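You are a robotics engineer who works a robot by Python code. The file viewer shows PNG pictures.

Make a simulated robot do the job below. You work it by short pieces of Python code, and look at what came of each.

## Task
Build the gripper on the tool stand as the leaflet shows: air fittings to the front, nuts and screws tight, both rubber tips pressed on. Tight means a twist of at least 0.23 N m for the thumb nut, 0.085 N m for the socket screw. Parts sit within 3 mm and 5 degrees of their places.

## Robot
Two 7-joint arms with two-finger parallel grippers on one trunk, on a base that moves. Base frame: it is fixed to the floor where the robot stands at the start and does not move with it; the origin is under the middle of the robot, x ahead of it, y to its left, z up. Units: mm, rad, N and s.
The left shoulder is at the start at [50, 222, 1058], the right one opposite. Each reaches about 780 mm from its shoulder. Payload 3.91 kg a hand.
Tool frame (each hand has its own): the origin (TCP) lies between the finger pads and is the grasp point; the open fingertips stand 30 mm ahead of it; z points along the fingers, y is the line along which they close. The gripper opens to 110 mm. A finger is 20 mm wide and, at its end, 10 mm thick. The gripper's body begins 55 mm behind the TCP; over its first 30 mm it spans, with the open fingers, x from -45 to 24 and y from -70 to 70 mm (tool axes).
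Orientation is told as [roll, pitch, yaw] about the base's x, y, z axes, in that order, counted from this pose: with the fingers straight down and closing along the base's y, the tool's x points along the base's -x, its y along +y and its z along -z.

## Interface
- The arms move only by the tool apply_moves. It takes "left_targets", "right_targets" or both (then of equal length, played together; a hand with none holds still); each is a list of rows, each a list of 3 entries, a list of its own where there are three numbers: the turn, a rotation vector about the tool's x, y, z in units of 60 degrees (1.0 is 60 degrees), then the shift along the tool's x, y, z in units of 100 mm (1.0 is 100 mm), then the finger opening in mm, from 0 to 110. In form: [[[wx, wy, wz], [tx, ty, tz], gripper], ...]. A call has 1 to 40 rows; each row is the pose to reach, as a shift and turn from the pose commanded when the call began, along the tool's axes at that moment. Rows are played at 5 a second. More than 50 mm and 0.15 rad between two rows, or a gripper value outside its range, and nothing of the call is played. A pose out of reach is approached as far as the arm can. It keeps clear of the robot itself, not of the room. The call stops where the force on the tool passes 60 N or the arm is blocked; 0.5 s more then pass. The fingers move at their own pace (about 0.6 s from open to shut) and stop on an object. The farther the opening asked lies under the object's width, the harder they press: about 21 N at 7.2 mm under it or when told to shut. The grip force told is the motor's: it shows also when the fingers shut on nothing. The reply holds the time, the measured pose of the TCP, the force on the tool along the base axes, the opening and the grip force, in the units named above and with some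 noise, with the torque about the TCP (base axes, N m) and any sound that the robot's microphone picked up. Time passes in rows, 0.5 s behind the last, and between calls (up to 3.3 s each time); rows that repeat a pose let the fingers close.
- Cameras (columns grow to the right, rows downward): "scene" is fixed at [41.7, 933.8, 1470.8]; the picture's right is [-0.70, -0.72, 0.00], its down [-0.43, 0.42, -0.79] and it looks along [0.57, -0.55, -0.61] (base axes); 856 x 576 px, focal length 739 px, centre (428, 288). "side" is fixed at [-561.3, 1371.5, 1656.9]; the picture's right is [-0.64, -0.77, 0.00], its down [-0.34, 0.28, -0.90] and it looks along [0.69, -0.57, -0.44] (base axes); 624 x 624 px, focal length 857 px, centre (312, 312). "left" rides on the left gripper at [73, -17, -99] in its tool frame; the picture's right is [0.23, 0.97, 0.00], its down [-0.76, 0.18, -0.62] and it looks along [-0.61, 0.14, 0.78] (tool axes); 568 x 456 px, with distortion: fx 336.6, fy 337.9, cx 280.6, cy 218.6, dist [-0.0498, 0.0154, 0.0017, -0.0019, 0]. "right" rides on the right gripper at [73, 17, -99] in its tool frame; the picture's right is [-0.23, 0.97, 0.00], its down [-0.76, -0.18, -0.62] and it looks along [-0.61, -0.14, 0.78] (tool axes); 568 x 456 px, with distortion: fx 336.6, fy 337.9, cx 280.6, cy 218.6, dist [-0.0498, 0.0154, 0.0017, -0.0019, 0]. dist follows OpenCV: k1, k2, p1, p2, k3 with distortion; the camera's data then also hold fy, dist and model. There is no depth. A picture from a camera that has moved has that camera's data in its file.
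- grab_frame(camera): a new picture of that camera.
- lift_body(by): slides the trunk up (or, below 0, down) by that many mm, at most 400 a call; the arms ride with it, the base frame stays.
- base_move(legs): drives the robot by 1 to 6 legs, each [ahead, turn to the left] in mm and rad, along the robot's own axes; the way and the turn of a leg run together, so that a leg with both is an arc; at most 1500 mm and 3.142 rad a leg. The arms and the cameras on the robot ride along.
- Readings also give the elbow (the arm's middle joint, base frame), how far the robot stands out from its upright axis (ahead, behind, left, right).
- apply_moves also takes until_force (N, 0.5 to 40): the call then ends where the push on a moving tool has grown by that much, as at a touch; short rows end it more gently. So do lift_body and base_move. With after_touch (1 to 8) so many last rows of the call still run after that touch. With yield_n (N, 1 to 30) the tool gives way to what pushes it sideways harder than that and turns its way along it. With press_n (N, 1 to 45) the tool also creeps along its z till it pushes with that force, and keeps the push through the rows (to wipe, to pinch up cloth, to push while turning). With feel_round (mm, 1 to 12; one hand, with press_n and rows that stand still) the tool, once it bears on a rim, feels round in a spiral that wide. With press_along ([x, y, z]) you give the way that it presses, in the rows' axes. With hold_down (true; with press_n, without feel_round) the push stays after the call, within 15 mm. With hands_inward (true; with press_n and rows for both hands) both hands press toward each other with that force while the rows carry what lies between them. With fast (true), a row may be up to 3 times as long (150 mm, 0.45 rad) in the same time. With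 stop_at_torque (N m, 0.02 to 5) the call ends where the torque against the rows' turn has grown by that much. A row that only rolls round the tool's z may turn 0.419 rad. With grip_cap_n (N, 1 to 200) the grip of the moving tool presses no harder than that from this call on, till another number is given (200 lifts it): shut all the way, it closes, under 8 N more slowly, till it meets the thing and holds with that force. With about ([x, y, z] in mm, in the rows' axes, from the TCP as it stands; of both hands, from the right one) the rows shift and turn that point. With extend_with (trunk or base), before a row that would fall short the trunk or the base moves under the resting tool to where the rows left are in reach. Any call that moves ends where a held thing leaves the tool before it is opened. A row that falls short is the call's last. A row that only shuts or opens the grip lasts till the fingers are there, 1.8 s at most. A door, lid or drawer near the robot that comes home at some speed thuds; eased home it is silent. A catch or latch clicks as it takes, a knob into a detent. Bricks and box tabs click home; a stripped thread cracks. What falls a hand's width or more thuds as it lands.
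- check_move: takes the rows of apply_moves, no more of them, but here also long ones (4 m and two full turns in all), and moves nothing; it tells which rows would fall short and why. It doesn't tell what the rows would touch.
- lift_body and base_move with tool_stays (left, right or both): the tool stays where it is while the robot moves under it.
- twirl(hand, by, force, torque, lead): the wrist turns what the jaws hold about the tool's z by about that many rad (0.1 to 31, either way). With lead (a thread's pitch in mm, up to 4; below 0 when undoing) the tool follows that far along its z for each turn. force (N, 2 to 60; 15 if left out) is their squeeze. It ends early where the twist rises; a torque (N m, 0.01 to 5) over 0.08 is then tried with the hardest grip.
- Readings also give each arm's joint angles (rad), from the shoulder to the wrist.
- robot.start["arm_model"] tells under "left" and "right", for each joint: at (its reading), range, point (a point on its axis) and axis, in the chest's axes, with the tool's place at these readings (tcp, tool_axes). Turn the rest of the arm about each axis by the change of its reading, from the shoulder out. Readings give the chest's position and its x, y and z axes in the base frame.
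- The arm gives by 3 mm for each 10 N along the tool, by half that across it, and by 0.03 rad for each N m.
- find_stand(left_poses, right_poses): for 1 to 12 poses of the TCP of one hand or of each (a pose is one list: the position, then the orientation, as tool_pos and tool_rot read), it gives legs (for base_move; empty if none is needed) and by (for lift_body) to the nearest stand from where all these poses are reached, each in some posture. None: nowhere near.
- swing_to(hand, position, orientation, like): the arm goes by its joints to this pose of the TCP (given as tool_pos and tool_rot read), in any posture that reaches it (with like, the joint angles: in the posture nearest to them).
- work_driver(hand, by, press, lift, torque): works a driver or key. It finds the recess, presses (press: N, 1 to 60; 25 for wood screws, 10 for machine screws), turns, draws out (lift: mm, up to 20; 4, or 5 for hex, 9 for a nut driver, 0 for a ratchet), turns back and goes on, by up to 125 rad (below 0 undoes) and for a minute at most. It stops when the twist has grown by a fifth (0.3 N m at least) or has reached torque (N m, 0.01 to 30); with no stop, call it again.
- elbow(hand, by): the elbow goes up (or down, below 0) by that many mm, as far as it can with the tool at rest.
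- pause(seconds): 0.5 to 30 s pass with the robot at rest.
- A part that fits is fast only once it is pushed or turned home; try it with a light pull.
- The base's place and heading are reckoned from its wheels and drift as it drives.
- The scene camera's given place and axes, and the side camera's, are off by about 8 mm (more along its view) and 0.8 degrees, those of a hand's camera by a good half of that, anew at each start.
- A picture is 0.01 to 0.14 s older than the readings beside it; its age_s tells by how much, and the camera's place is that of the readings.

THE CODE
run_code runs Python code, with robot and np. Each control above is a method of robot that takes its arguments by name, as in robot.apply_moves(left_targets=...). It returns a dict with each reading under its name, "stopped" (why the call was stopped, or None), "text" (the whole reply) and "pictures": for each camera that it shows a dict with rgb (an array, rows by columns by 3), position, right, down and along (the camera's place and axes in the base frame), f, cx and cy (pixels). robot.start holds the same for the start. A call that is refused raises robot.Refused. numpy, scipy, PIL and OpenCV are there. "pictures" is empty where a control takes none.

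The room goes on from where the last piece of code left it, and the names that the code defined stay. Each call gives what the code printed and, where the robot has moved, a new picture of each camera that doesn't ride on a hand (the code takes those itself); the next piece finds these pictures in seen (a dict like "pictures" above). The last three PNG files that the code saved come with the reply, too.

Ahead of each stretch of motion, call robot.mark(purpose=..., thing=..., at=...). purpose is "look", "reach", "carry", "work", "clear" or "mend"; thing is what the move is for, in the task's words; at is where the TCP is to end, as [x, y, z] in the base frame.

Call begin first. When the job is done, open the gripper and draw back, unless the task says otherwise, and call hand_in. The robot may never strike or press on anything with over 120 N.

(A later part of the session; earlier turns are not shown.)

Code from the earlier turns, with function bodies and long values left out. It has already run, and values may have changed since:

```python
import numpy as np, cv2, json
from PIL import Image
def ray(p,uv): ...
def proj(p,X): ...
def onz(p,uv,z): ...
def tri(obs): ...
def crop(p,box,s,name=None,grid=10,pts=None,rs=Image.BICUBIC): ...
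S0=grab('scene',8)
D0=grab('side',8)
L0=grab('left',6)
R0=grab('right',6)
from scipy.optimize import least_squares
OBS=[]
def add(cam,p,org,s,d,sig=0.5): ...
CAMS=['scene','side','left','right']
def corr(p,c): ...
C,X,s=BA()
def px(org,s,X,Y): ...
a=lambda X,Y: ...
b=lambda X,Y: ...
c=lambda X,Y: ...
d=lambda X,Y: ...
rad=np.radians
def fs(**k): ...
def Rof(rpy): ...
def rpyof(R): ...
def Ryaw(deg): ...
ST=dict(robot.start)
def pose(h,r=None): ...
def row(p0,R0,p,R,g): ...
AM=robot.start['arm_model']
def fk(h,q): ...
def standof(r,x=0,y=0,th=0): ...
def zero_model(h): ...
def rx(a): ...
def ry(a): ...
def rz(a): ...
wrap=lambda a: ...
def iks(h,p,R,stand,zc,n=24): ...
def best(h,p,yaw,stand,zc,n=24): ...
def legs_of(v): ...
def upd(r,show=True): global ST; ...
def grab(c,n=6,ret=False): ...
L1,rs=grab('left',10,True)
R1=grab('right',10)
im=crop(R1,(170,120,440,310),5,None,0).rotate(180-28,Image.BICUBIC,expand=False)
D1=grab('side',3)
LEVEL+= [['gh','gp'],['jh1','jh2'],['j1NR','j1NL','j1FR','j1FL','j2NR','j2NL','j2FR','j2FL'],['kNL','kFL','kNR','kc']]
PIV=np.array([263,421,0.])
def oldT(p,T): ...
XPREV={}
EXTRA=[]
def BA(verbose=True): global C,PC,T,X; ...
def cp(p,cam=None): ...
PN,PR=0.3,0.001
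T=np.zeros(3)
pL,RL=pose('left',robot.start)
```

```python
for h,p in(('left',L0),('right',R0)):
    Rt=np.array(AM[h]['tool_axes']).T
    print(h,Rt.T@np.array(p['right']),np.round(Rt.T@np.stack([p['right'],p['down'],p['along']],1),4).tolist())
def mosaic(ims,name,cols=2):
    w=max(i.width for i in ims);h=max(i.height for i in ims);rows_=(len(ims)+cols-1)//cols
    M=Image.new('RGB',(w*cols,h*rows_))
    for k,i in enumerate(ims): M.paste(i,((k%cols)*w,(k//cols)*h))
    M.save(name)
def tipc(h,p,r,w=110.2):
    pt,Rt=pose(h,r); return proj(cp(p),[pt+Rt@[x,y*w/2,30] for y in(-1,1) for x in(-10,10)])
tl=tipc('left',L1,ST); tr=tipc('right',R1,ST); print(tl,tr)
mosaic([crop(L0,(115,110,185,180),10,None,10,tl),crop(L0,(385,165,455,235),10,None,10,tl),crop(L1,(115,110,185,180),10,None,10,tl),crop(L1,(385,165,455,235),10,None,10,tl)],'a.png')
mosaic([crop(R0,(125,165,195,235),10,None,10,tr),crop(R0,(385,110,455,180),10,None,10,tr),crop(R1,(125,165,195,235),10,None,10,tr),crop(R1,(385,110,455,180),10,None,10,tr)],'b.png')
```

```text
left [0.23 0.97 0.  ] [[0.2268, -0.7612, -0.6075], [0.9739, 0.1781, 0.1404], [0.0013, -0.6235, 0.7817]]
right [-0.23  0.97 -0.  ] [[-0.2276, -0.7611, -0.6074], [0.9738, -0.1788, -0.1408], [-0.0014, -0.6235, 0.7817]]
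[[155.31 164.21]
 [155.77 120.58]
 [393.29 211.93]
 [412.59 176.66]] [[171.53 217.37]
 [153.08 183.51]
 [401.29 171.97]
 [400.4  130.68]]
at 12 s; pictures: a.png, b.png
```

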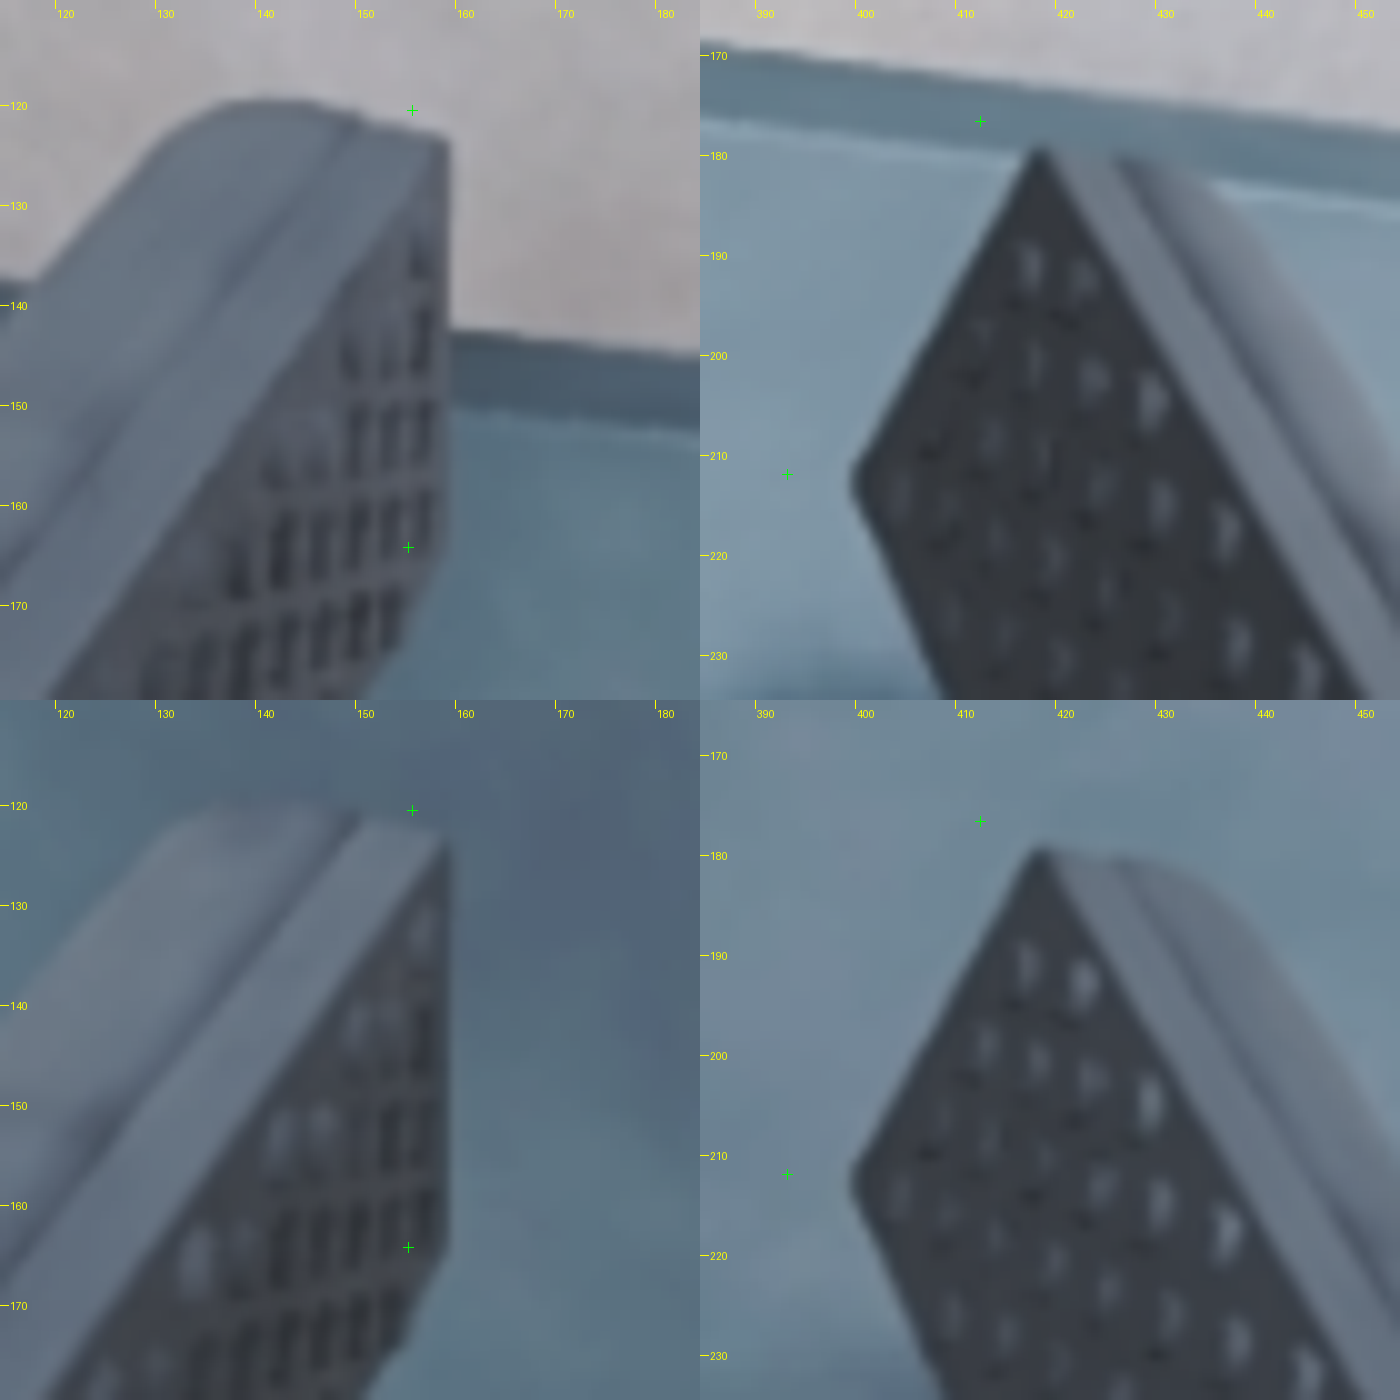

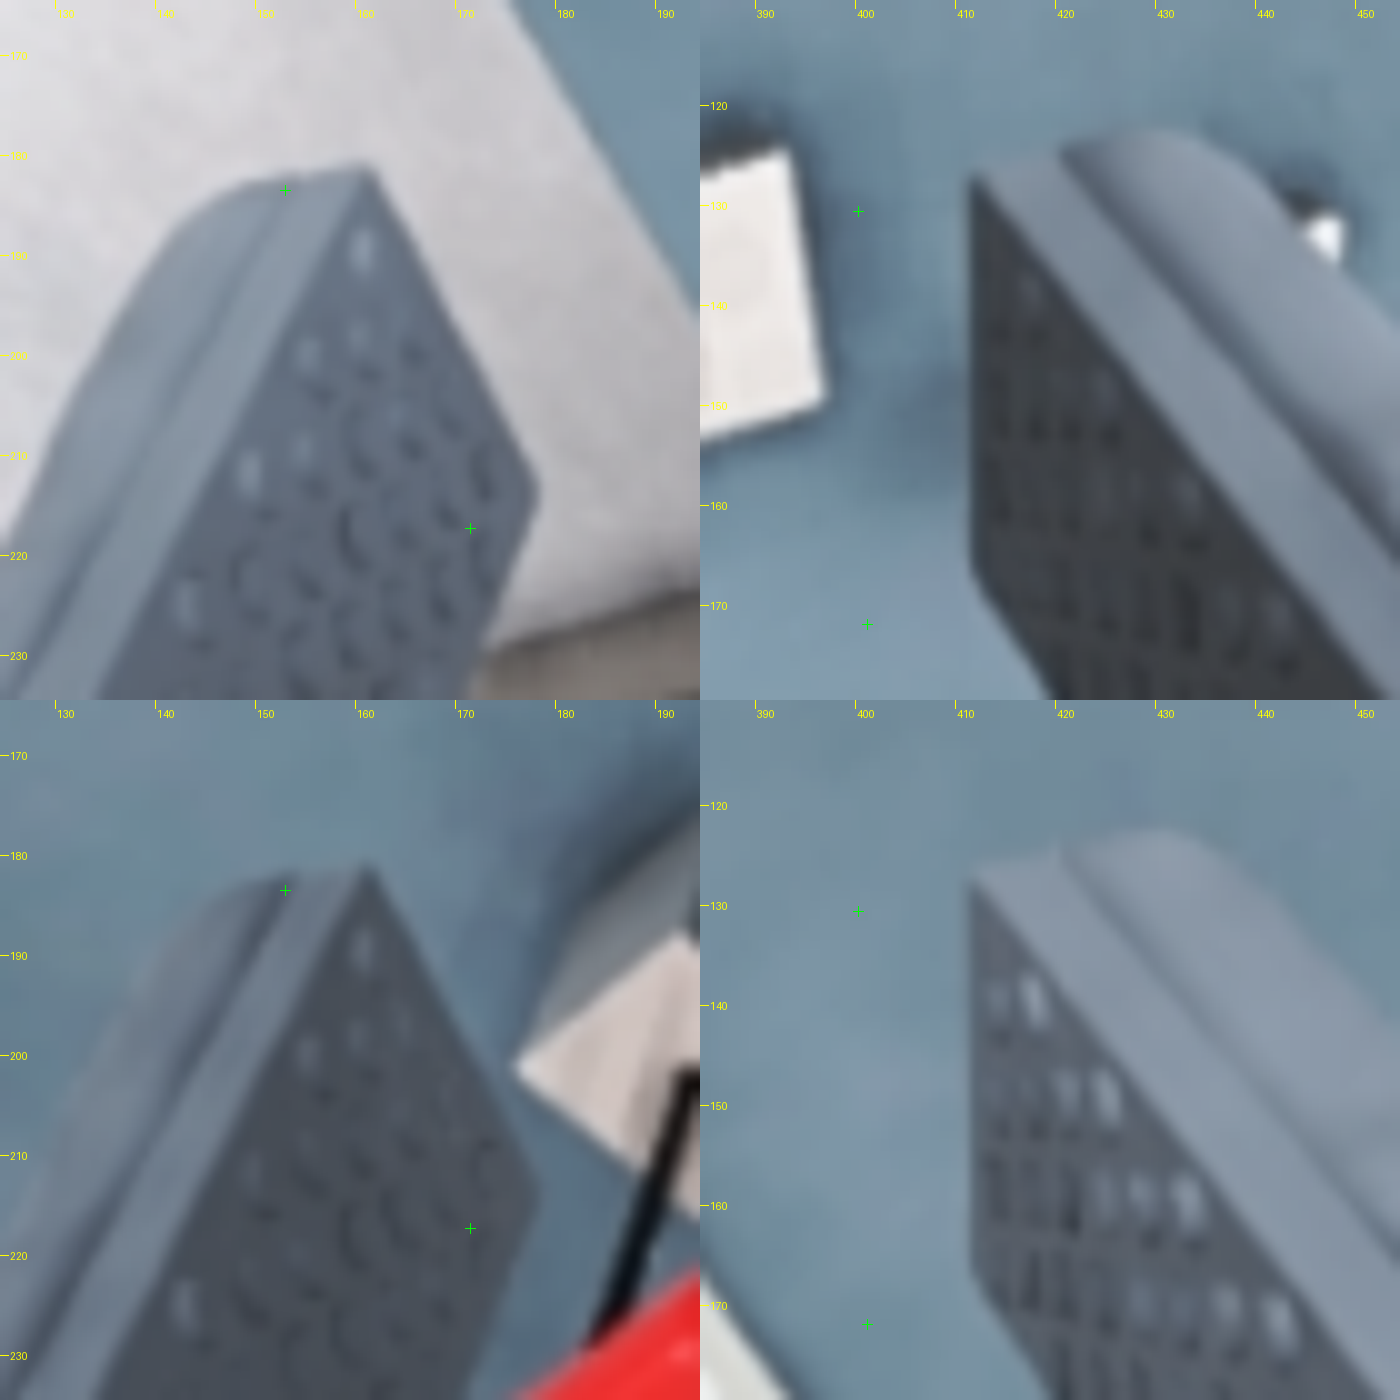

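```python
def ortho(R): u,_,vt=np.linalg.svd(R); return u@vt
RM={'left':ortho(np.array([[0.2272,-0.7611,-0.6075],[0.9738,0.1785,0.1406],[0.00135,-0.6235,0.7817]]))}
RM['right']=ortho(np.array([[-0.2272,-0.7611,-0.6075],[0.9738,-0.1785,-0.1406],[-0.00135,-0.6235,0.7817]]))
PM={'left':np.array([72.6,-17.3,-98.7]),'right':np.array([72.6,17.3,-98.7])}
def toolof(p,h=None):
    h=h or p['cam']; R=ortho(np.stack([p['right'],p['down'],p['along']],1))@RM[h].T
    return np.array(p['position'])-R@PM[h],R
def tcam(h,c=None):
    p={k:L0[k] for k in('f','fy','cx','cy','dist')}; p['position']=PM[h]; p['right'],p['down'],p['along']=RM[h].T
    return corr(p,C[h] if c is None else c)
FT={'left':np.array([(159.3,165.0),(159.4,122.9),(399.3,212.5),(418.4,178.7)]),'right':np.array([(178.6,213.8),(161.5,180.2),(411.4,167.0),(411.4,126.5)])}
def ftres(Xd,Cc):
    return np.concatenate([((proj(tcam(h,Cc[h]),[[x,y*55.1,30] for y in(-1,1) for x in(-9.7,9.7)])-FT[h])/0.6).ravel() for h in FT])
EXTRA[:]=[ftres]
s=BA(); print(ftres(X,C)*0.6)
print('; '.join(f'{k} {X[k]}' for k in X))
MST=[]
def now(h):
    p=robot.grab_frame(camera=h)['pictures'][h]; return toolof(p,h)
for h in('left','right'): p_,R_=now(h); print(h,p_,rpyof(R_)*1000,ST[h+'_tool_pos'],ST[h+'_tool_rot'])
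```

```text
cost 34.4 419 T [ 4.69 -7.84] -0.53
scene [-4.83 -6.52 12.14] [-0.26  0.14  0.11] sd [2.27 2.2  2.48] [0.14 0.13 0.12]
side [-1.31  0.85 -9.03] [-0.31 -0.21 -0.08] sd [3.56 3.38 5.39] [0.13 0.13 0.12]
left [-3.03 -1.61  3.39] [ 0.08 -0.27 -0.16] sd [0.4  0.38 0.33] [0.14 0.13 0.09]
right [-2.48 -1.04 -1.73] [ 0.36 -0.06  0.28] sd [0.4  0.51 0.36] [0.19 0.13 0.09]
[-0.08  0.13  0.44 -0.31 -0.23  0.4  -0.12 -0.18  0.14 -0.11 -0.38  0.16
  0.11  0.13 -0.04 -0.12]
bA [715.1  627.88 806.34]; bB [705.81 682.68 806.32]; bC [518.46 650.39 806.35]; bD [527.96 596.01 806.28]; bh1 [696.41 652.62 806.38]; bh2 [538.82 626.15 806.4 ]; f1hole [671.69 754.03 805.51]; f1top [673.08 770.15 858.9 ]; f2hole [554.93 214.63 805.56]; f2top [555.15 198.49 858.89]; gh [872.66 563.07 803.06]; gp [898.59 559.54 803.05]; j1FL [942.71 567.84 864.61]; j1FR [939.41 541.26 864.63]; j1NL [904.16 572.71 864.62]; j1NR [900.58 546.25 864.62]; j2FL [1004.55  560.12  864.64]; j2FR [1001.17  533.27  864.65]; j2NL [965.82 565.2  864.61]; j2NR [962.38 538.42 864.63]; jh1 [915.14 557.51 861.32]; jh2 [988.45 548.13 861.33]; kFL [787.17  96.79 840.22]; kNL [747.25  94.16 840.23]; kNR [750.64  54.41 840.22]; kc [768.92  75.53 840.22]; n1 [553.13 748.53 811.22]; n2 [628.56 -71.81 811.24]; pFL [656.91 509.64 807.02]; pFR [672.56 349.54 807.06]; pNL [537.88 497.72 807.08]; pNR [553.35 338.58 807.01]; qFL [649.69 499.51 807.08]; qFR [662.97 357.41 807.06]; qNL [548.75 489.72 807.09]; qNR [561.68 348.18 807.12]; sFL [623.62 521.59 862.02]; sFR [641.66 332.2  862.08]; sNL [568.73 516.07 862.  ]; sNR [587.11 326.94 862.06]; sc1 [541.69 131.   817.62]; sc2 [546.26  80.99 817.6 ]; stL [597.93 504.7  898.36]; stR [613.7  343.71 898.35]; t1 [470.94 491.29 818.55]; t2 [911.81 426.46 818.56]; wFL [557.49 157.62 806.18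]; wFR [566.82  57.58 806.18]; wNL [521.67 154.45 806.18]; wNR [530.72  54.62 806.16]
left [ 654.21  671.46 1189.85] [   2.74   -1.4  -366.25] [653.6, 671.2, 1190.3] [0.002, -0.002, -0.366]
right [ 652.87  324.62 1180.32] [  -1.75    0.09 -367.41] [653.6, 324.8, 1181.3] [-0.001, -0.001, -0.367]
at 12 s; pictures: none, as the robot has not moved
```

```python
from scipy.interpolate import PchipInterpolator
def path(h,wps,g=None,vmax=42,wmax=0.13,nmin=3,n=None,start=None):
    """wps: list of (pos,R); returns absolute poses along a smooth path"""
    p0,R0=start or now(h)
    Ps=[p0]+[np.array(w[0],float) for w in wps]; Rs=[R0]+[Ryaw(w[1]) if np.isscalar(w[1]) else w[1] for w in wps]
    E=np.array([rpyof(R) for R in Rs]); E[:,2]=np.unwrap(E[:,2]); V=np.c_[np.array(Ps),E]
    seg=[max(np.linalg.norm(Ps[i+1]-Ps[i])/vmax,np.linalg.norm(E[i+1]-E[i])/wmax,1e-3) for i in range(len(wps))]
    sk=np.r_[0,np.cumsum(seg)]; f=PchipInterpolator(sk,V,axis=0)
    u=np.linspace(0,sk[-1],400); W=f(u)
    ds_=np.maximum(np.linalg.norm(np.diff(W[:,:3],axis=0),axis=1)/vmax,np.linalg.norm(np.diff(W[:,3:],axis=0),axis=1)/wmax)+1e-9
    L=np.r_[0,np.cumsum(ds_)]; N=n or max(nmin,int(np.ceil(L[-1]))+2)
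    vel=np.minimum(np.minimum((np.arange(N)+0.6)/2.0,(N-np.arange(N)-0.4)/2.2),1); tt=np.cumsum(vel)/vel.sum()
    W=f(np.interp(tt*L[-1],L,u))
    return (p0,R0),[(w[:3],Rof(w[3:])) for w in W]
GR={'left':110.,'right':110.}
def mkrows(h,wps,g=None,gat=(0,1),**k):
    (p0,R0),ps=path(h,wps,**k); g0=GR[h]; g=g0 if g is None else g; N=len(ps)
    return [row(p0,R0,p,R,g0+(g-g0)*np.clip(((i+1)/N-gat[0])/(gat[1]-gat[0]),0,1)) for i,(p,R) in enumerate(ps)]
def brief(r,hs=('left','right')):
    print('t',r.get('clock'),'stopped:',r['stopped'])
    std=('clock','left_','right_','trunk travel','robot x','stands out','chest ')
    for l in r['text'].split('\n'):
        if not l.startswith(std) or 'mean' in l: print('  >',l)
    for h in hs:
        p_,R_=now(h); MST.append((h,R_.T@(np.array(r[h+'_tool_pos'])-p_),np.array(r[h+'_tool_rot'])-rpyof(R_)))
        print(h,p_,np.degrees(rpyof(R_)),'F',r[h+'_wrist_force'],'M',r[h+'_wrist_torque'],'w',r[h+'_gripper_width'],'gf',r[h+'_finger_force'],'q',np.array(r[h+'_joint angles']),'zc',r['chest position'][2])
def play(left=None,right=None,check=True,**k):
    a={}
    if left and right:
        n=max(len(left),len(right)); left=left+[left[-1]]*(n-len(left)); right=right+[right[-1]]*(n-len(right))
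    if left: a['left_targets']=left
    if right: a['right_targets']=right
    if check:
        t=robot.check_move(**a)['text']
        if 'short' in t and 'would fall short' in t: print('NOT PLAYED:',t); return None
    r=upd(robot.apply_moves(**a,**k),False)
    if left: GR['left']=left[-1][2]
    if right: GR['right']=right[-1][2]
    brief(r,[h for h,v in(('left',left),('right',right)) if v]); return r
bc=(X['bA']+X['bB']+X['bC']+X['bD'])/4; print(bc)
rl=mkrows('left',[([bc[0],bc[1],900],9.8)],g=80); print(len(rl),robot.check_move(left_targets=rl)['text'])
rl2=mkrows('left',[([bc[0],bc[1],900],9.8),([bc[0],bc[1],830],9.8),([615,600,950],30),([606,424,950],95.5),([606,424,890],95.5)],g=80); print(len(rl2),robot.check_move(left_targets=rl2)['text'])
rr=mkrows('right',[([610,60,1060],-10),([628,-72,930],0)],g=60); print(len(rr),robot.check_move(right_targets=rr)['text'])
```

```text
[616.83 639.24 806.32]
10 every row is in reach
25 left hand would fall short: row 21, 22, 23, 24, 25 (row 21: joint 3, 7 at its end (1 is at the shoulder); short by 9.0 mm and 0.052 rad; another posture of the arm reaches the last pose; with extend_with the robot looks for a place from which the rows are in reach)
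14 every row is in reach
at 12 s; pictures: scene, side
```

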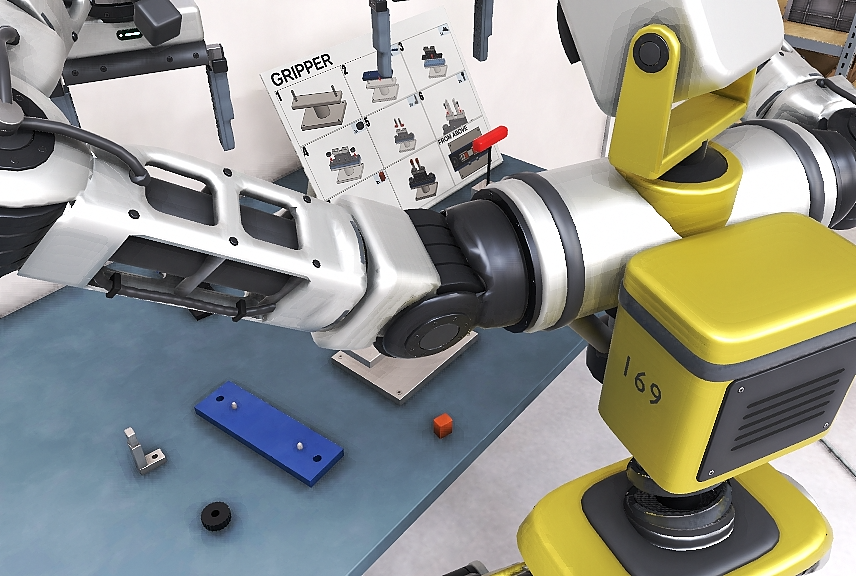

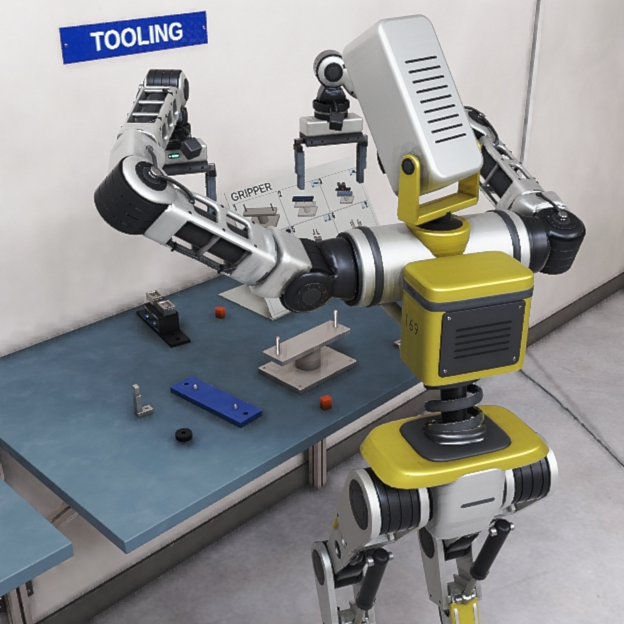

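```python
st=(263,422,-0.368)
for pp_ in ([617,639,900],[617,639,830]):
    print(pp_)
    for t in sorted([t for t in iks('left',pp_,Ryaw(9.8),st,1131,40) if t[1][1]<1.57 and t[1][5]<0 and t[0]>0.05],key=lambda t:t[1][2]): print(round(t[0],2),t[1],t[2])
```

```text
[617, 639, 900]
0.05 [-0.3   1.1   0.32  2.46  1.26 -1.91  1.23] [ 466.44  868.58 1001.05]
0.05 [-0.54  1.31  0.45  2.46  1.35 -1.68  1.29] [ 474.95  888.63 1061.8 ]
0.05 [-0.7   1.37  0.58  2.46  1.37 -1.61  1.31] [ 478.42  892.06 1083.36]
0.05 [-0.85  1.41  0.71  2.46  1.39 -1.56  1.32] [ 480.57  893.24 1096.05]
0.05 [-0.99  1.43  0.83  2.46  1.4  -1.53  1.32] [ 482.1   893.69 1104.86]
0.05 [ 2.37 -0.22  2.5   2.46 -1.71 -0.58 -1.24] [ 572.4   484.02 1329.33]
[617, 639, 830]
0.13 [-0.64  1.44  0.19  2.38  1.17 -1.35  1.34] [ 491.61  888.85 1091.7 ]
0.13 [-0.37  0.88  0.19  2.38  0.94 -1.86  1.06] [427.8  845.41 950.13]
0.13 [-0.79  1.5   0.32  2.38  1.18 -1.29  1.37] [ 499.4   887.65 1107.35]
0.13 [-0.93  1.52  0.45  2.38  1.19 -1.27  1.38] [ 502.22  886.93 1112.96]
0.09 [-1.06  1.53  0.58  2.38  1.19 -1.26  1.38] [ 503.77  886.48 1116.02]
0.07 [ 2.01 -0.26  2.5   2.38 -1.27 -0.72 -1.5 ] [ 617.19  452.47 1240.21]
at 12 s; pictures: none, as the robot has not moved
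```

```python
def wfk(h,q,zc=None):
    p,R,pts=fk(h,q); Rb=rz(st[2]); o=np.array([st[0],st[1],zc or ST['chest position'][2]])
    return Rb@p+o,Rb@R,[Rb@x+o for x in pts]
o=[t for t in iks('left',[625,640,905],Ryaw(9.8),st,1131,400) if t[1][1]<1.57 and t[1][5]<0 and t[0]>0.03 and abs(t[1][0])<1]
for t in sorted(o,key=lambda t:t[2][2])[::3]: print(round(t[0],2),t[1],t[2])
qa=np.array(ST['left_joint angles']); qb=min(o,key=lambda t:abs(t[2][2]-1030))[1]
for u in np.linspace(0,1,9):
    p,R,pts=wfk('left',qa+(qb-qa)*u); print(p,np.degrees(rpyof(R)),pts[3])
```

```text
0.08 [-0.27  1.12  0.31  2.44  1.29 -1.91  1.23] [ 473.34  868.65 1005.54]
0.08 [-0.36  1.22  0.34  2.44  1.33 -1.8   1.26] [ 476.45  880.02 1034.92]
0.08 [-0.42  1.28  0.38  2.44  1.35 -1.74  1.27] [ 478.32  884.59 1050.83]
0.08 [-0.48  1.31  0.42  2.44  1.37 -1.7   1.28] [ 479.69  887.12 1061.8 ]
0.08 [-0.53  1.34  0.46  2.44  1.38 -1.67  1.28] [ 480.76  888.72 1070.08]
0.08 [-0.58  1.36  0.49  2.44  1.39 -1.65  1.29] [ 481.64  889.8  1076.67]
0.08 [-0.62  1.38  0.53  2.44  1.39 -1.63  1.29] [ 482.38  890.56 1082.09]
0.08 [-0.67  1.39  0.57  2.44  1.4  -1.61  1.3 ] [ 483.01  891.11 1086.68]
0.08 [-0.71  1.4   0.61  2.44  1.4  -1.6   1.3 ] [ 483.57  891.52 1090.63]
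0.08 [-0.75  1.41  0.65  2.44  1.41 -1.59  1.3 ] [ 484.06  891.83 1094.08]
0.08 [-0.8   1.42  0.68  2.44  1.41 -1.57  1.3 ] [ 484.5   892.07 1097.15]
0.08 [-0.84  1.43  0.72  2.44  1.41 -1.56  1.3 ] [ 484.89  892.25 1099.89]
0.08 [-0.88  1.43  0.76  2.44  1.42 -1.56  1.3 ] [ 485.26  892.4  1102.38]
0.08 [-0.92  1.44  0.8   2.44  1.42 -1.55  1.31] [ 485.59  892.5  1104.65]
0.08 [-0.96  1.44  0.83  2.44  1.42 -1.54  1.31] [ 485.9   892.59 1106.74]
[ 654.33  670.11 1191.21] [  0.07  -0.18 -21.03] [ 446.53  852.48 1296.8 ]
[ 665.64  672.28 1147.84] [  1.56   2.41 -18.58] [ 472.27  862.15 1269.41]
[ 671.97  672.26 1105.12] [  2.86   3.95 -16.05] [ 492.56  869.9  1238.04]
[ 673.52  670.18 1063.84] [  3.78   4.56 -13.29] [ 506.69  875.8  1203.68]
[ 670.6   666.24 1024.8 ] [  4.17   4.4  -10.14] [ 514.16  879.88 1167.44]
[663.65 660.76 988.75] [ 3.98  3.65 -6.42] [ 514.7   882.13 1130.48]
[653.26 654.19 956.37] [ 3.17  2.52 -1.95] [ 508.28  882.53 1094.02]
[640.14 647.07 928.22] [1.82 1.24 3.42] [ 495.12  881.04 1059.25]
[625.02 640.04 904.65] [0.   0.01 9.8 ] [ 475.67  877.56 1027.27]
at 12 s; pictures: none, as the robot has not moved
```

```python
robot.mark(purpose='reach',thing='blue adapter plate',at=[620,640,900])
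r=upd(robot.swing_to(hand='left',position=[620,640,900],orientation=[0,0,float(rad(9.8))],like=[float(v) for v in qb]),False); brief(r,['left']); print(r['left_elbow'])
L2=grab('left',6)
def show(p,name,s=2,names=None,box=None):
    q=cp(p); pts=None
    if names is not None: pts=np.atleast_2d(proj(q,[X[k] if isinstance(k,str) else k for k in names]))
    return crop(p,box or (0,0,568,330),s,name,20,pts)
show(L2,'a.png',3,['bA','bB','bC','bD','bh1','bh2','f1top','f1hole','sFL','pFL','qFL','stL','gh','gp','jh1','t2'])
```

```text
t 14.5 stopped: None
left [619.84 639.87 900.17] [0.09 0.21 9.95] F [0.1, -0.2, 0.7] M [-0.04, 0.01, 0.05] w 110.2 gf 0.0 q [-0.42  1.27  0.36  2.44  1.34 -1.73  1.28] zc 1130.7
[475.1, 885.5, 1047.8]
at 14 s; pictures: scene, side, a.png
```

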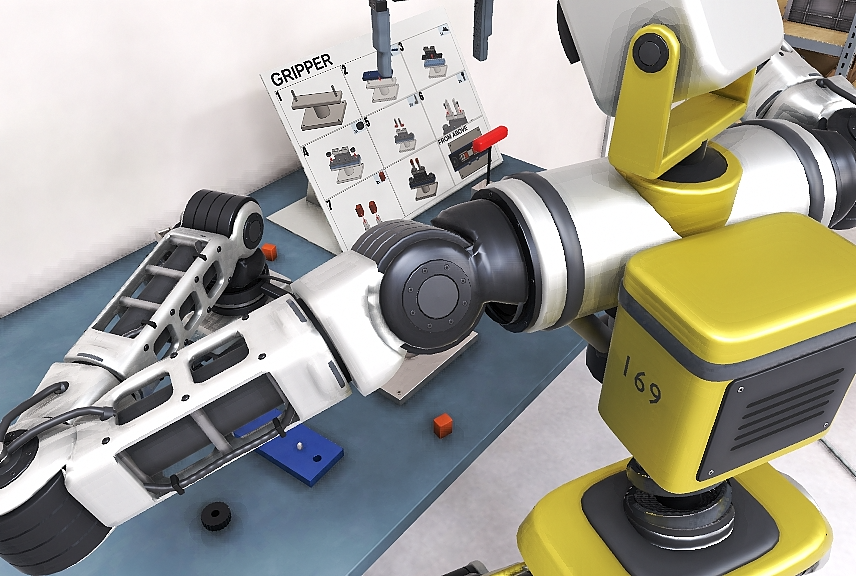

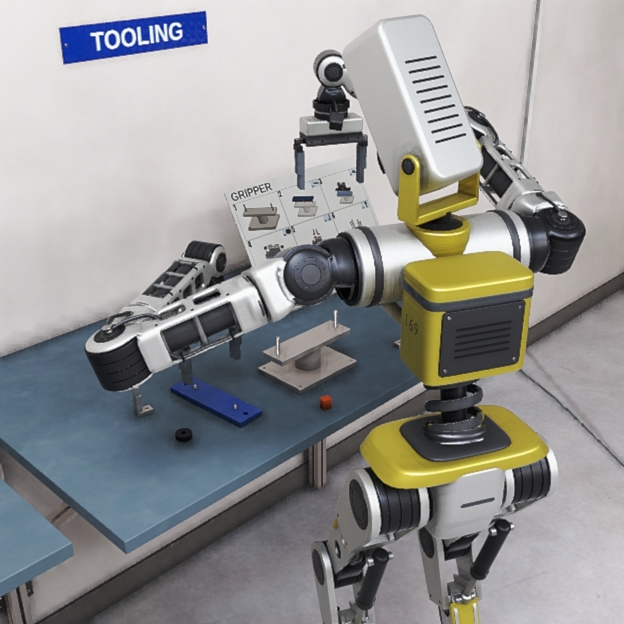

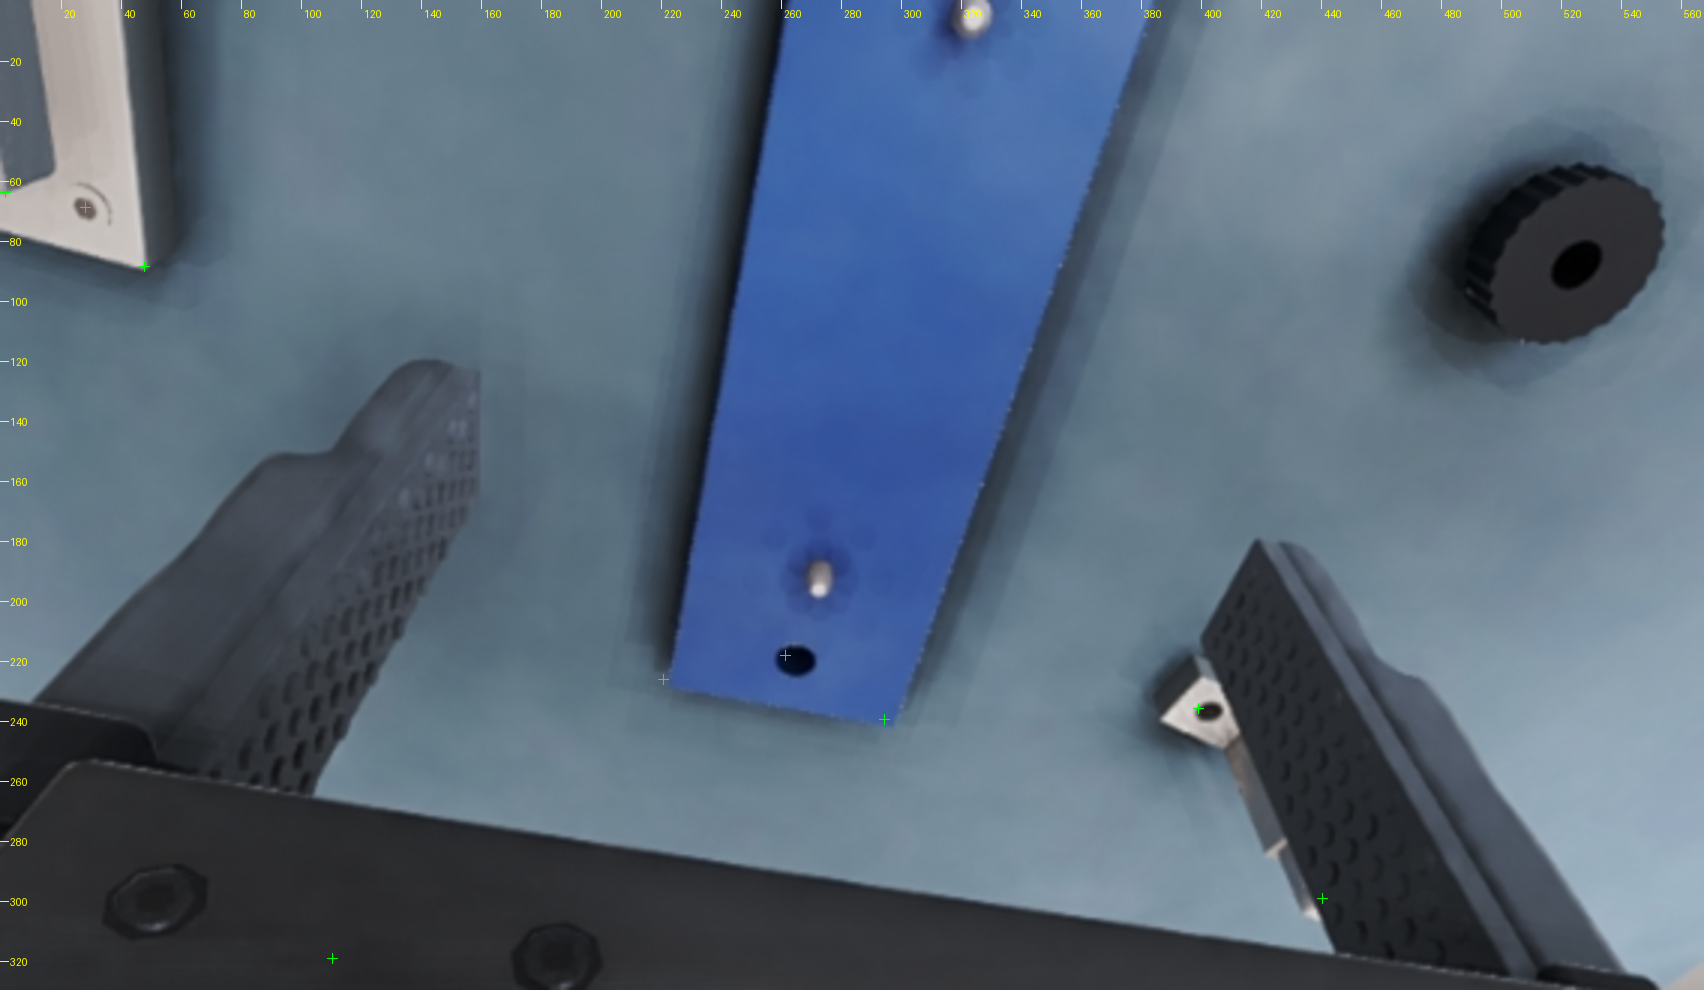

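```python
add('left',L2,(0,0),3,dict(bA=(669,686),bB=(896,727),bh1=(795,661),f1hole=(1209,711),n1=(1576,265),pFL=(146,269),qFL=(85,208),bp1=(818.5,589),bp2=(973,14)))
add('scene',S0,(110,210),4,dict(bp1=(496,772),bp2=(759,933)),0.7)
add('left',L1,(0,0),4,dict(bp1=(1080,183)))
add('left',L0,(110,170),4,dict(bp1=(1101,529),bp2=(1166,370)),0.8)
LEVEL.append(['bp1','bp2'])
s=BA(); print('; '.join(f'{k} {X[k]}' for k in X))
print([ (k,np.round(v[:3],2),np.round(v[3:]*1000,1)) for k,v in zip(range(20),PC.values())])
dist=lambda a,b:np.linalg.norm(X[a]-X[b]).round(2)
print(dist('bh1','bh2'),dist('stL','stR'),dist('bA','bB'),dist('bA','bD'),dist('sFL','sFR'),dist('bp1','bp2'))
q=cp(L2); zt=X['bA'][2]
print([onz(q,px((0,0),3,*v),zt) for v in[(783,0),(722,360),(669,686),(1150,12),(1025,365),(896,727)]])
```

```text
cost 45.6 455 T [ 6.24 -5.71] -0.41
scene [-2.85 -7.84 14.91] [-0.29  0.17  0.2 ] sd [2.02 2.05 1.7 ] [0.13 0.12 0.11]
side [-0.07 -0.29 -2.28] [-0.31 -0.17  0.  ] sd [3.44 3.31 3.57] [0.12 0.13 0.11]
left [-3.13 -1.45  3.32] [ 0.15 -0.26 -0.09] sd [0.34 0.29 0.33] [0.1  0.11 0.08]
right [-2.89 -0.23 -1.69] [0.67 0.08 0.32] sd [0.37 0.44 0.35] [0.16 0.12 0.08]
bA [713.34 628.77 809.56]; bB [703.85 683.83 809.6 ]; bC [517.29 651.22 809.58]; bD [526.82 597.08 809.5 ]; bh1 [694.48 653.64 809.62]; bh2 [537.61 627.03 809.61]; bp1 [667.98 649.21 818.01]; bp2 [561.56 631.24 818.03]; f1hole [670.09 754.19 808.17]; f1top [671.85 770.09 861.12]; f2hole [554.09 217.83 808.22]; f2top [554.49 201.59 861.1 ]; gh [869.79 564.47 806.06]; gp [895.52 560.95 806.05]; j1FL [939.59 568.94 867.06]; j1FR [936.25 542.47 867.08]; j1NL [901.34 573.8  867.07]; j1NR [897.74 547.45 867.07]; j2FL [1000.9   561.23  867.09]; j2FR [997.47 534.51 867.1 ]; j2NL [962.51 566.3  867.06]; j2NR [959.04 539.64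 867.08]; jh1 [912.34 558.75 863.66]; jh2 [985.15 549.43 863.67]; kFL [784.26 101.75 843.26]; kNL [744.74  99.04 843.27]; kNR [748.05  59.78 843.26]; kc [766.16  80.69 843.27]; n1 [551.98 748.58 813.87]; n2 [627.22 -66.1  813.86]; pFL [655.62 510.93 809.72]; pFR [670.97 351.89 809.76]; pNL [537.02 499.24 809.78]; pNR [552.38 341.14 809.72]; qFL [648.26 500.72 809.79]; qFR [661.44 359.71 809.76]; qNL [547.83 491.3  809.8 ]; qNR [560.64 350.7  809.83]; sFL [622.54 522.82 864.27]; sFR [640.37 334.49 864.32]; sNL [567.79 517.41 864.26]; sNR [586.12 329.43 864.31]; sc1 [541.1  134.48 819.97]; sc2 [545.69  84.84 819.95]; stL [597.05 505.92 900.3 ]; stR [612.7  345.86 900.29]; t1 [470.41 492.83 821.32]; t2 [908.72 428.7  821.34]; wFL [556.72 161.   808.61]; wFR [566.08  61.75 808.59]; wNL [521.13 157.78 808.61]; wNR [530.25  58.69 808.58]
[(0, array([-0.01, -0.02,  0.01]), array([-0.1,  0. ,  0. ])), (1, array([-0., -0., -0.]), array([-0.1, -0. ,  0. ])), (2, array([ 0.1 ,  0.08, -0.16]), array([-0.7,  1. , -0. ])), (3, array([-0.07, -0.04,  0.14]), array([ 0.1, -0.9, -0.1])), (4, array([-0.14, -0.08, -0.28]), array([ 0.8, -0.9, -0.4])), (5, array([ 0.37, -0.08, -0.13]), array([0.4, 1.8, 0.6])), (6, array([-0.32, -0.1 ,  0.26]), array([ 0.2, -0.7,  0.2]))]
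159.11 160.82 55.87 189.19 189.17 107.93
[array([571.93, 604.07, 809.56]), array([631.74, 614.41, 809.56]), array([713.5 , 628.77, 809.56]), array([550.36, 658.02, 809.56]), array([609.81, 668.16, 809.56]), array([704.07, 684.36, 809.56])]
at 14 s; pictures: none, as the robot has not moved
```

```python
robot.mark(purpose='reach',thing='right thumb nut',at=[627,-66,900])
play(right=mkrows('right',[([630,90,1070],-8),([627,-66,900],0)],g=60))
R2=grab('right',6)
robot.mark(purpose='reach',thing='blue adapter plate',at=[615,640.2,832])
play(left=mkrows('left',[([615,640.2,865],9.8),([615,640.2,832],9.8)],g=72,gat=(0,0.7),vmax=25))
L3=grab('left',6)
show(L3,'a.png',3,['bA','bB','bh1','bp1','f1top','f1hole','n1'])
show(R2,'b.png',3,['n2','kNR','kNL','wFR','wNR','sc2'])
```

```text
t 17.6 stopped: None
  > right joints allow a turn about the tool's z of: [2.793, -2.967]
right [627.1  -64.98 896.46] [-0.15 -0.02 -0.1 ] F [0.8, 0.2, -0.8] M [0.0, 0.05, -0.02] w 60.1 gf 0.1 q [ 1.59  0.88 -1.74  1.37  1.61 -1.42  0.12] zc 1132.4
t 19.0 stopped: None
  > left joints allow a turn about the tool's z of: [4.363, -2.094]
left [616.07 639.68 831.54] [ 0.16 -0.31  9.81] F [0.5, 0.1, 0.2] M [0.0, 0.0, 0.02] w 71.8 gf 0.1 q [-0.47  1.19  0.14  2.38  1.08 -1.58  1.23] zc 1132.4
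at 19 s; pictures: scene, side, a.png, b.png
```

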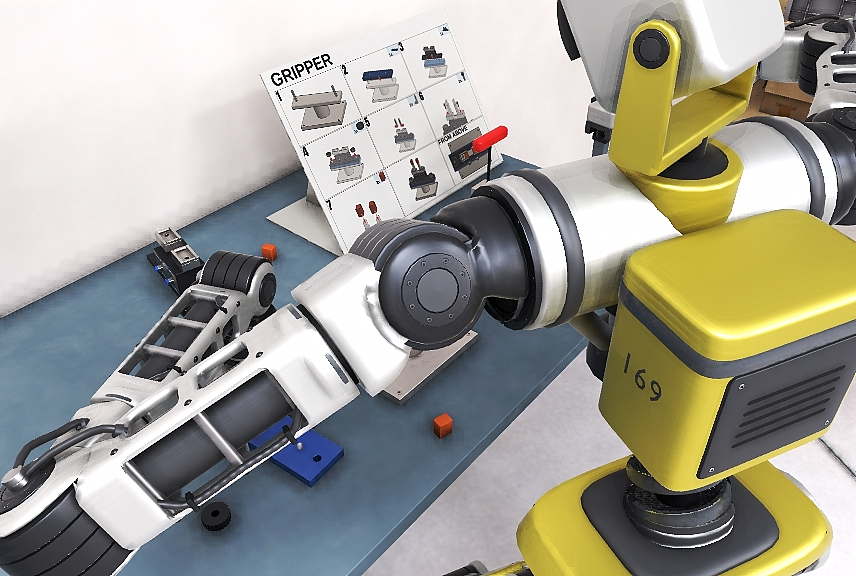

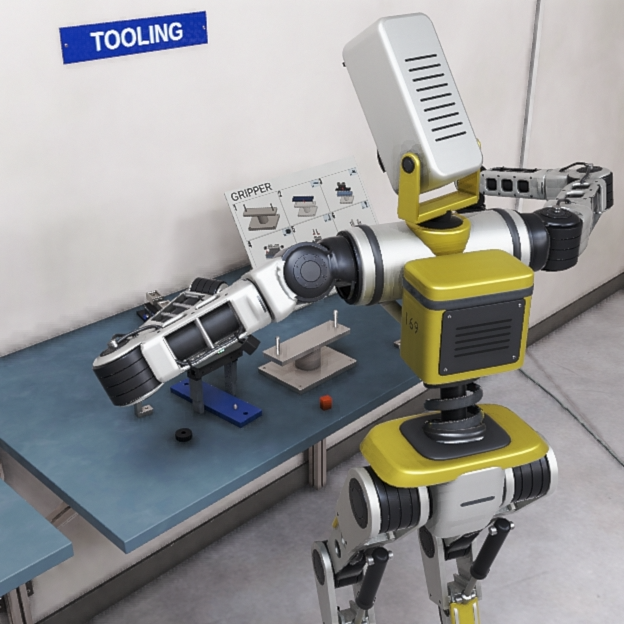

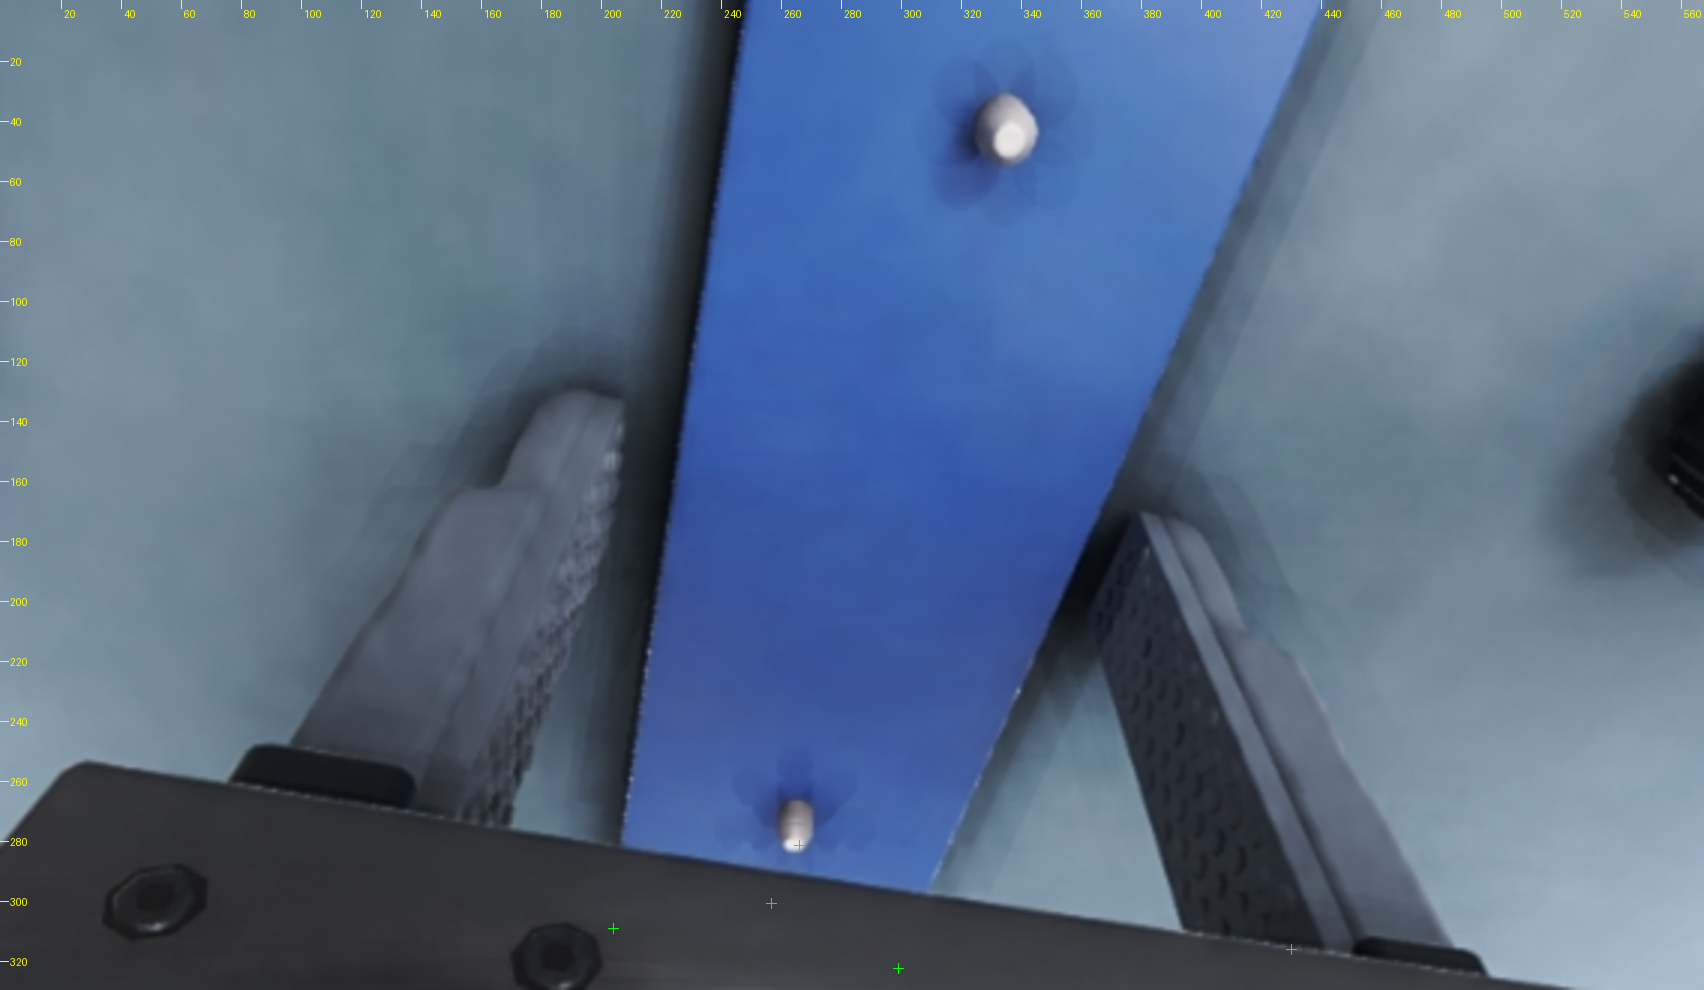

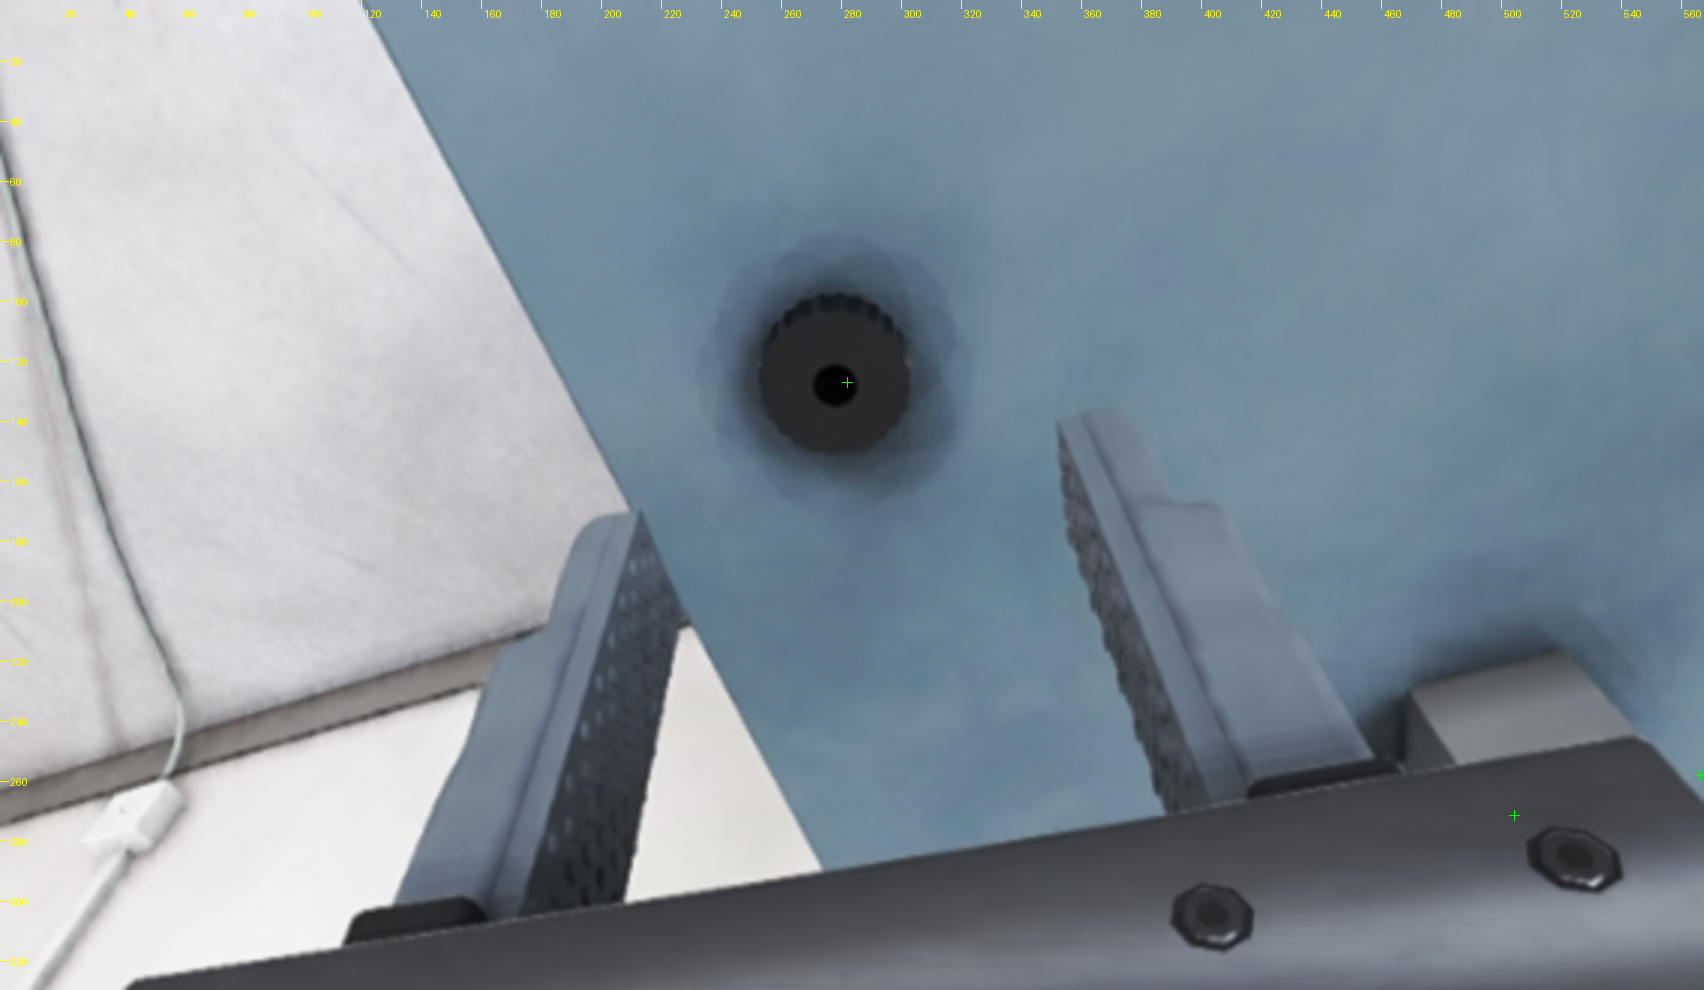

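```python
def grip(h,g,**k):
    rows_=[[[0,0,0],[0,0,0],float(g)]]
    return play(**{h:rows_},check=False,**k)
grip('left',0)
L4=grab('left',6)
add('left',L3,(0,0),3,dict(bp1=(794,843),bp2=(1009.5,139)))
add('right',R2,(0,0),3,dict(n2=(835.5,386)))
s=BA(); print('; '.join(f'{k} {X[k]}' for k in['bp1','bp2','bA','n2','stL','stR','sFL','sFR','sNL','sNR']))
show(L4,'a.png',3,['bp1','bp2'])
```

```text
t 20.0 stopped: None
  > left_mean force: [0.0, 0.1, -0.16]
  > right_mean force: [0.09, -0.07, 0.09]
  > left joints allow a turn about the tool's z of: [4.363, -2.094]
left [616.01 639.6  831.55] [ 0.11 -0.33  9.81] F [0.2, -0.2, -0.2] M [-0.03, -0.02, 0.02] w 55.6 gf 21.3 q [-0.47  1.19  0.14  2.39  1.08 -1.58  1.23] zc 1132.4
cost 50.0 473 T [ 5.47 -6.46] -0.45
scene [-3.7  -7.28 14.04] [-0.25  0.15  0.2 ] sd [1.89 1.99 1.35] [0.12 0.12 0.1 ]
side [-0.68  0.19 -4.6 ] [-0.29 -0.18 -0.  ] sd [3.37 3.29 2.85] [0.12 0.12 0.11]
left [-3.01 -1.73  3.35] [ 0.04 -0.3  -0.11] sd [0.31 0.26 0.32] [0.09 0.1  0.07]
right [-2.73 -0.71 -1.81] [0.48 0.02 0.34] sd [0.33 0.34 0.34] [0.11 0.1  0.07]
bp1 [668.94 648.93 817.  ]; bp2 [562.47 630.87 817.05]; bA [714.37 628.41 808.94]; n2 [627.99 -68.57 813.  ]; stL [597.65 505.47 899.84]; stR [613.32 345.   899.82]; sFL [623.24 522.34 863.71]; sFR [641.14 333.6  863.76]; sNL [568.38 516.93 863.7 ]; sNR [586.74 328.48 863.75]
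at 20 s; pictures: scene, side, a.png
```

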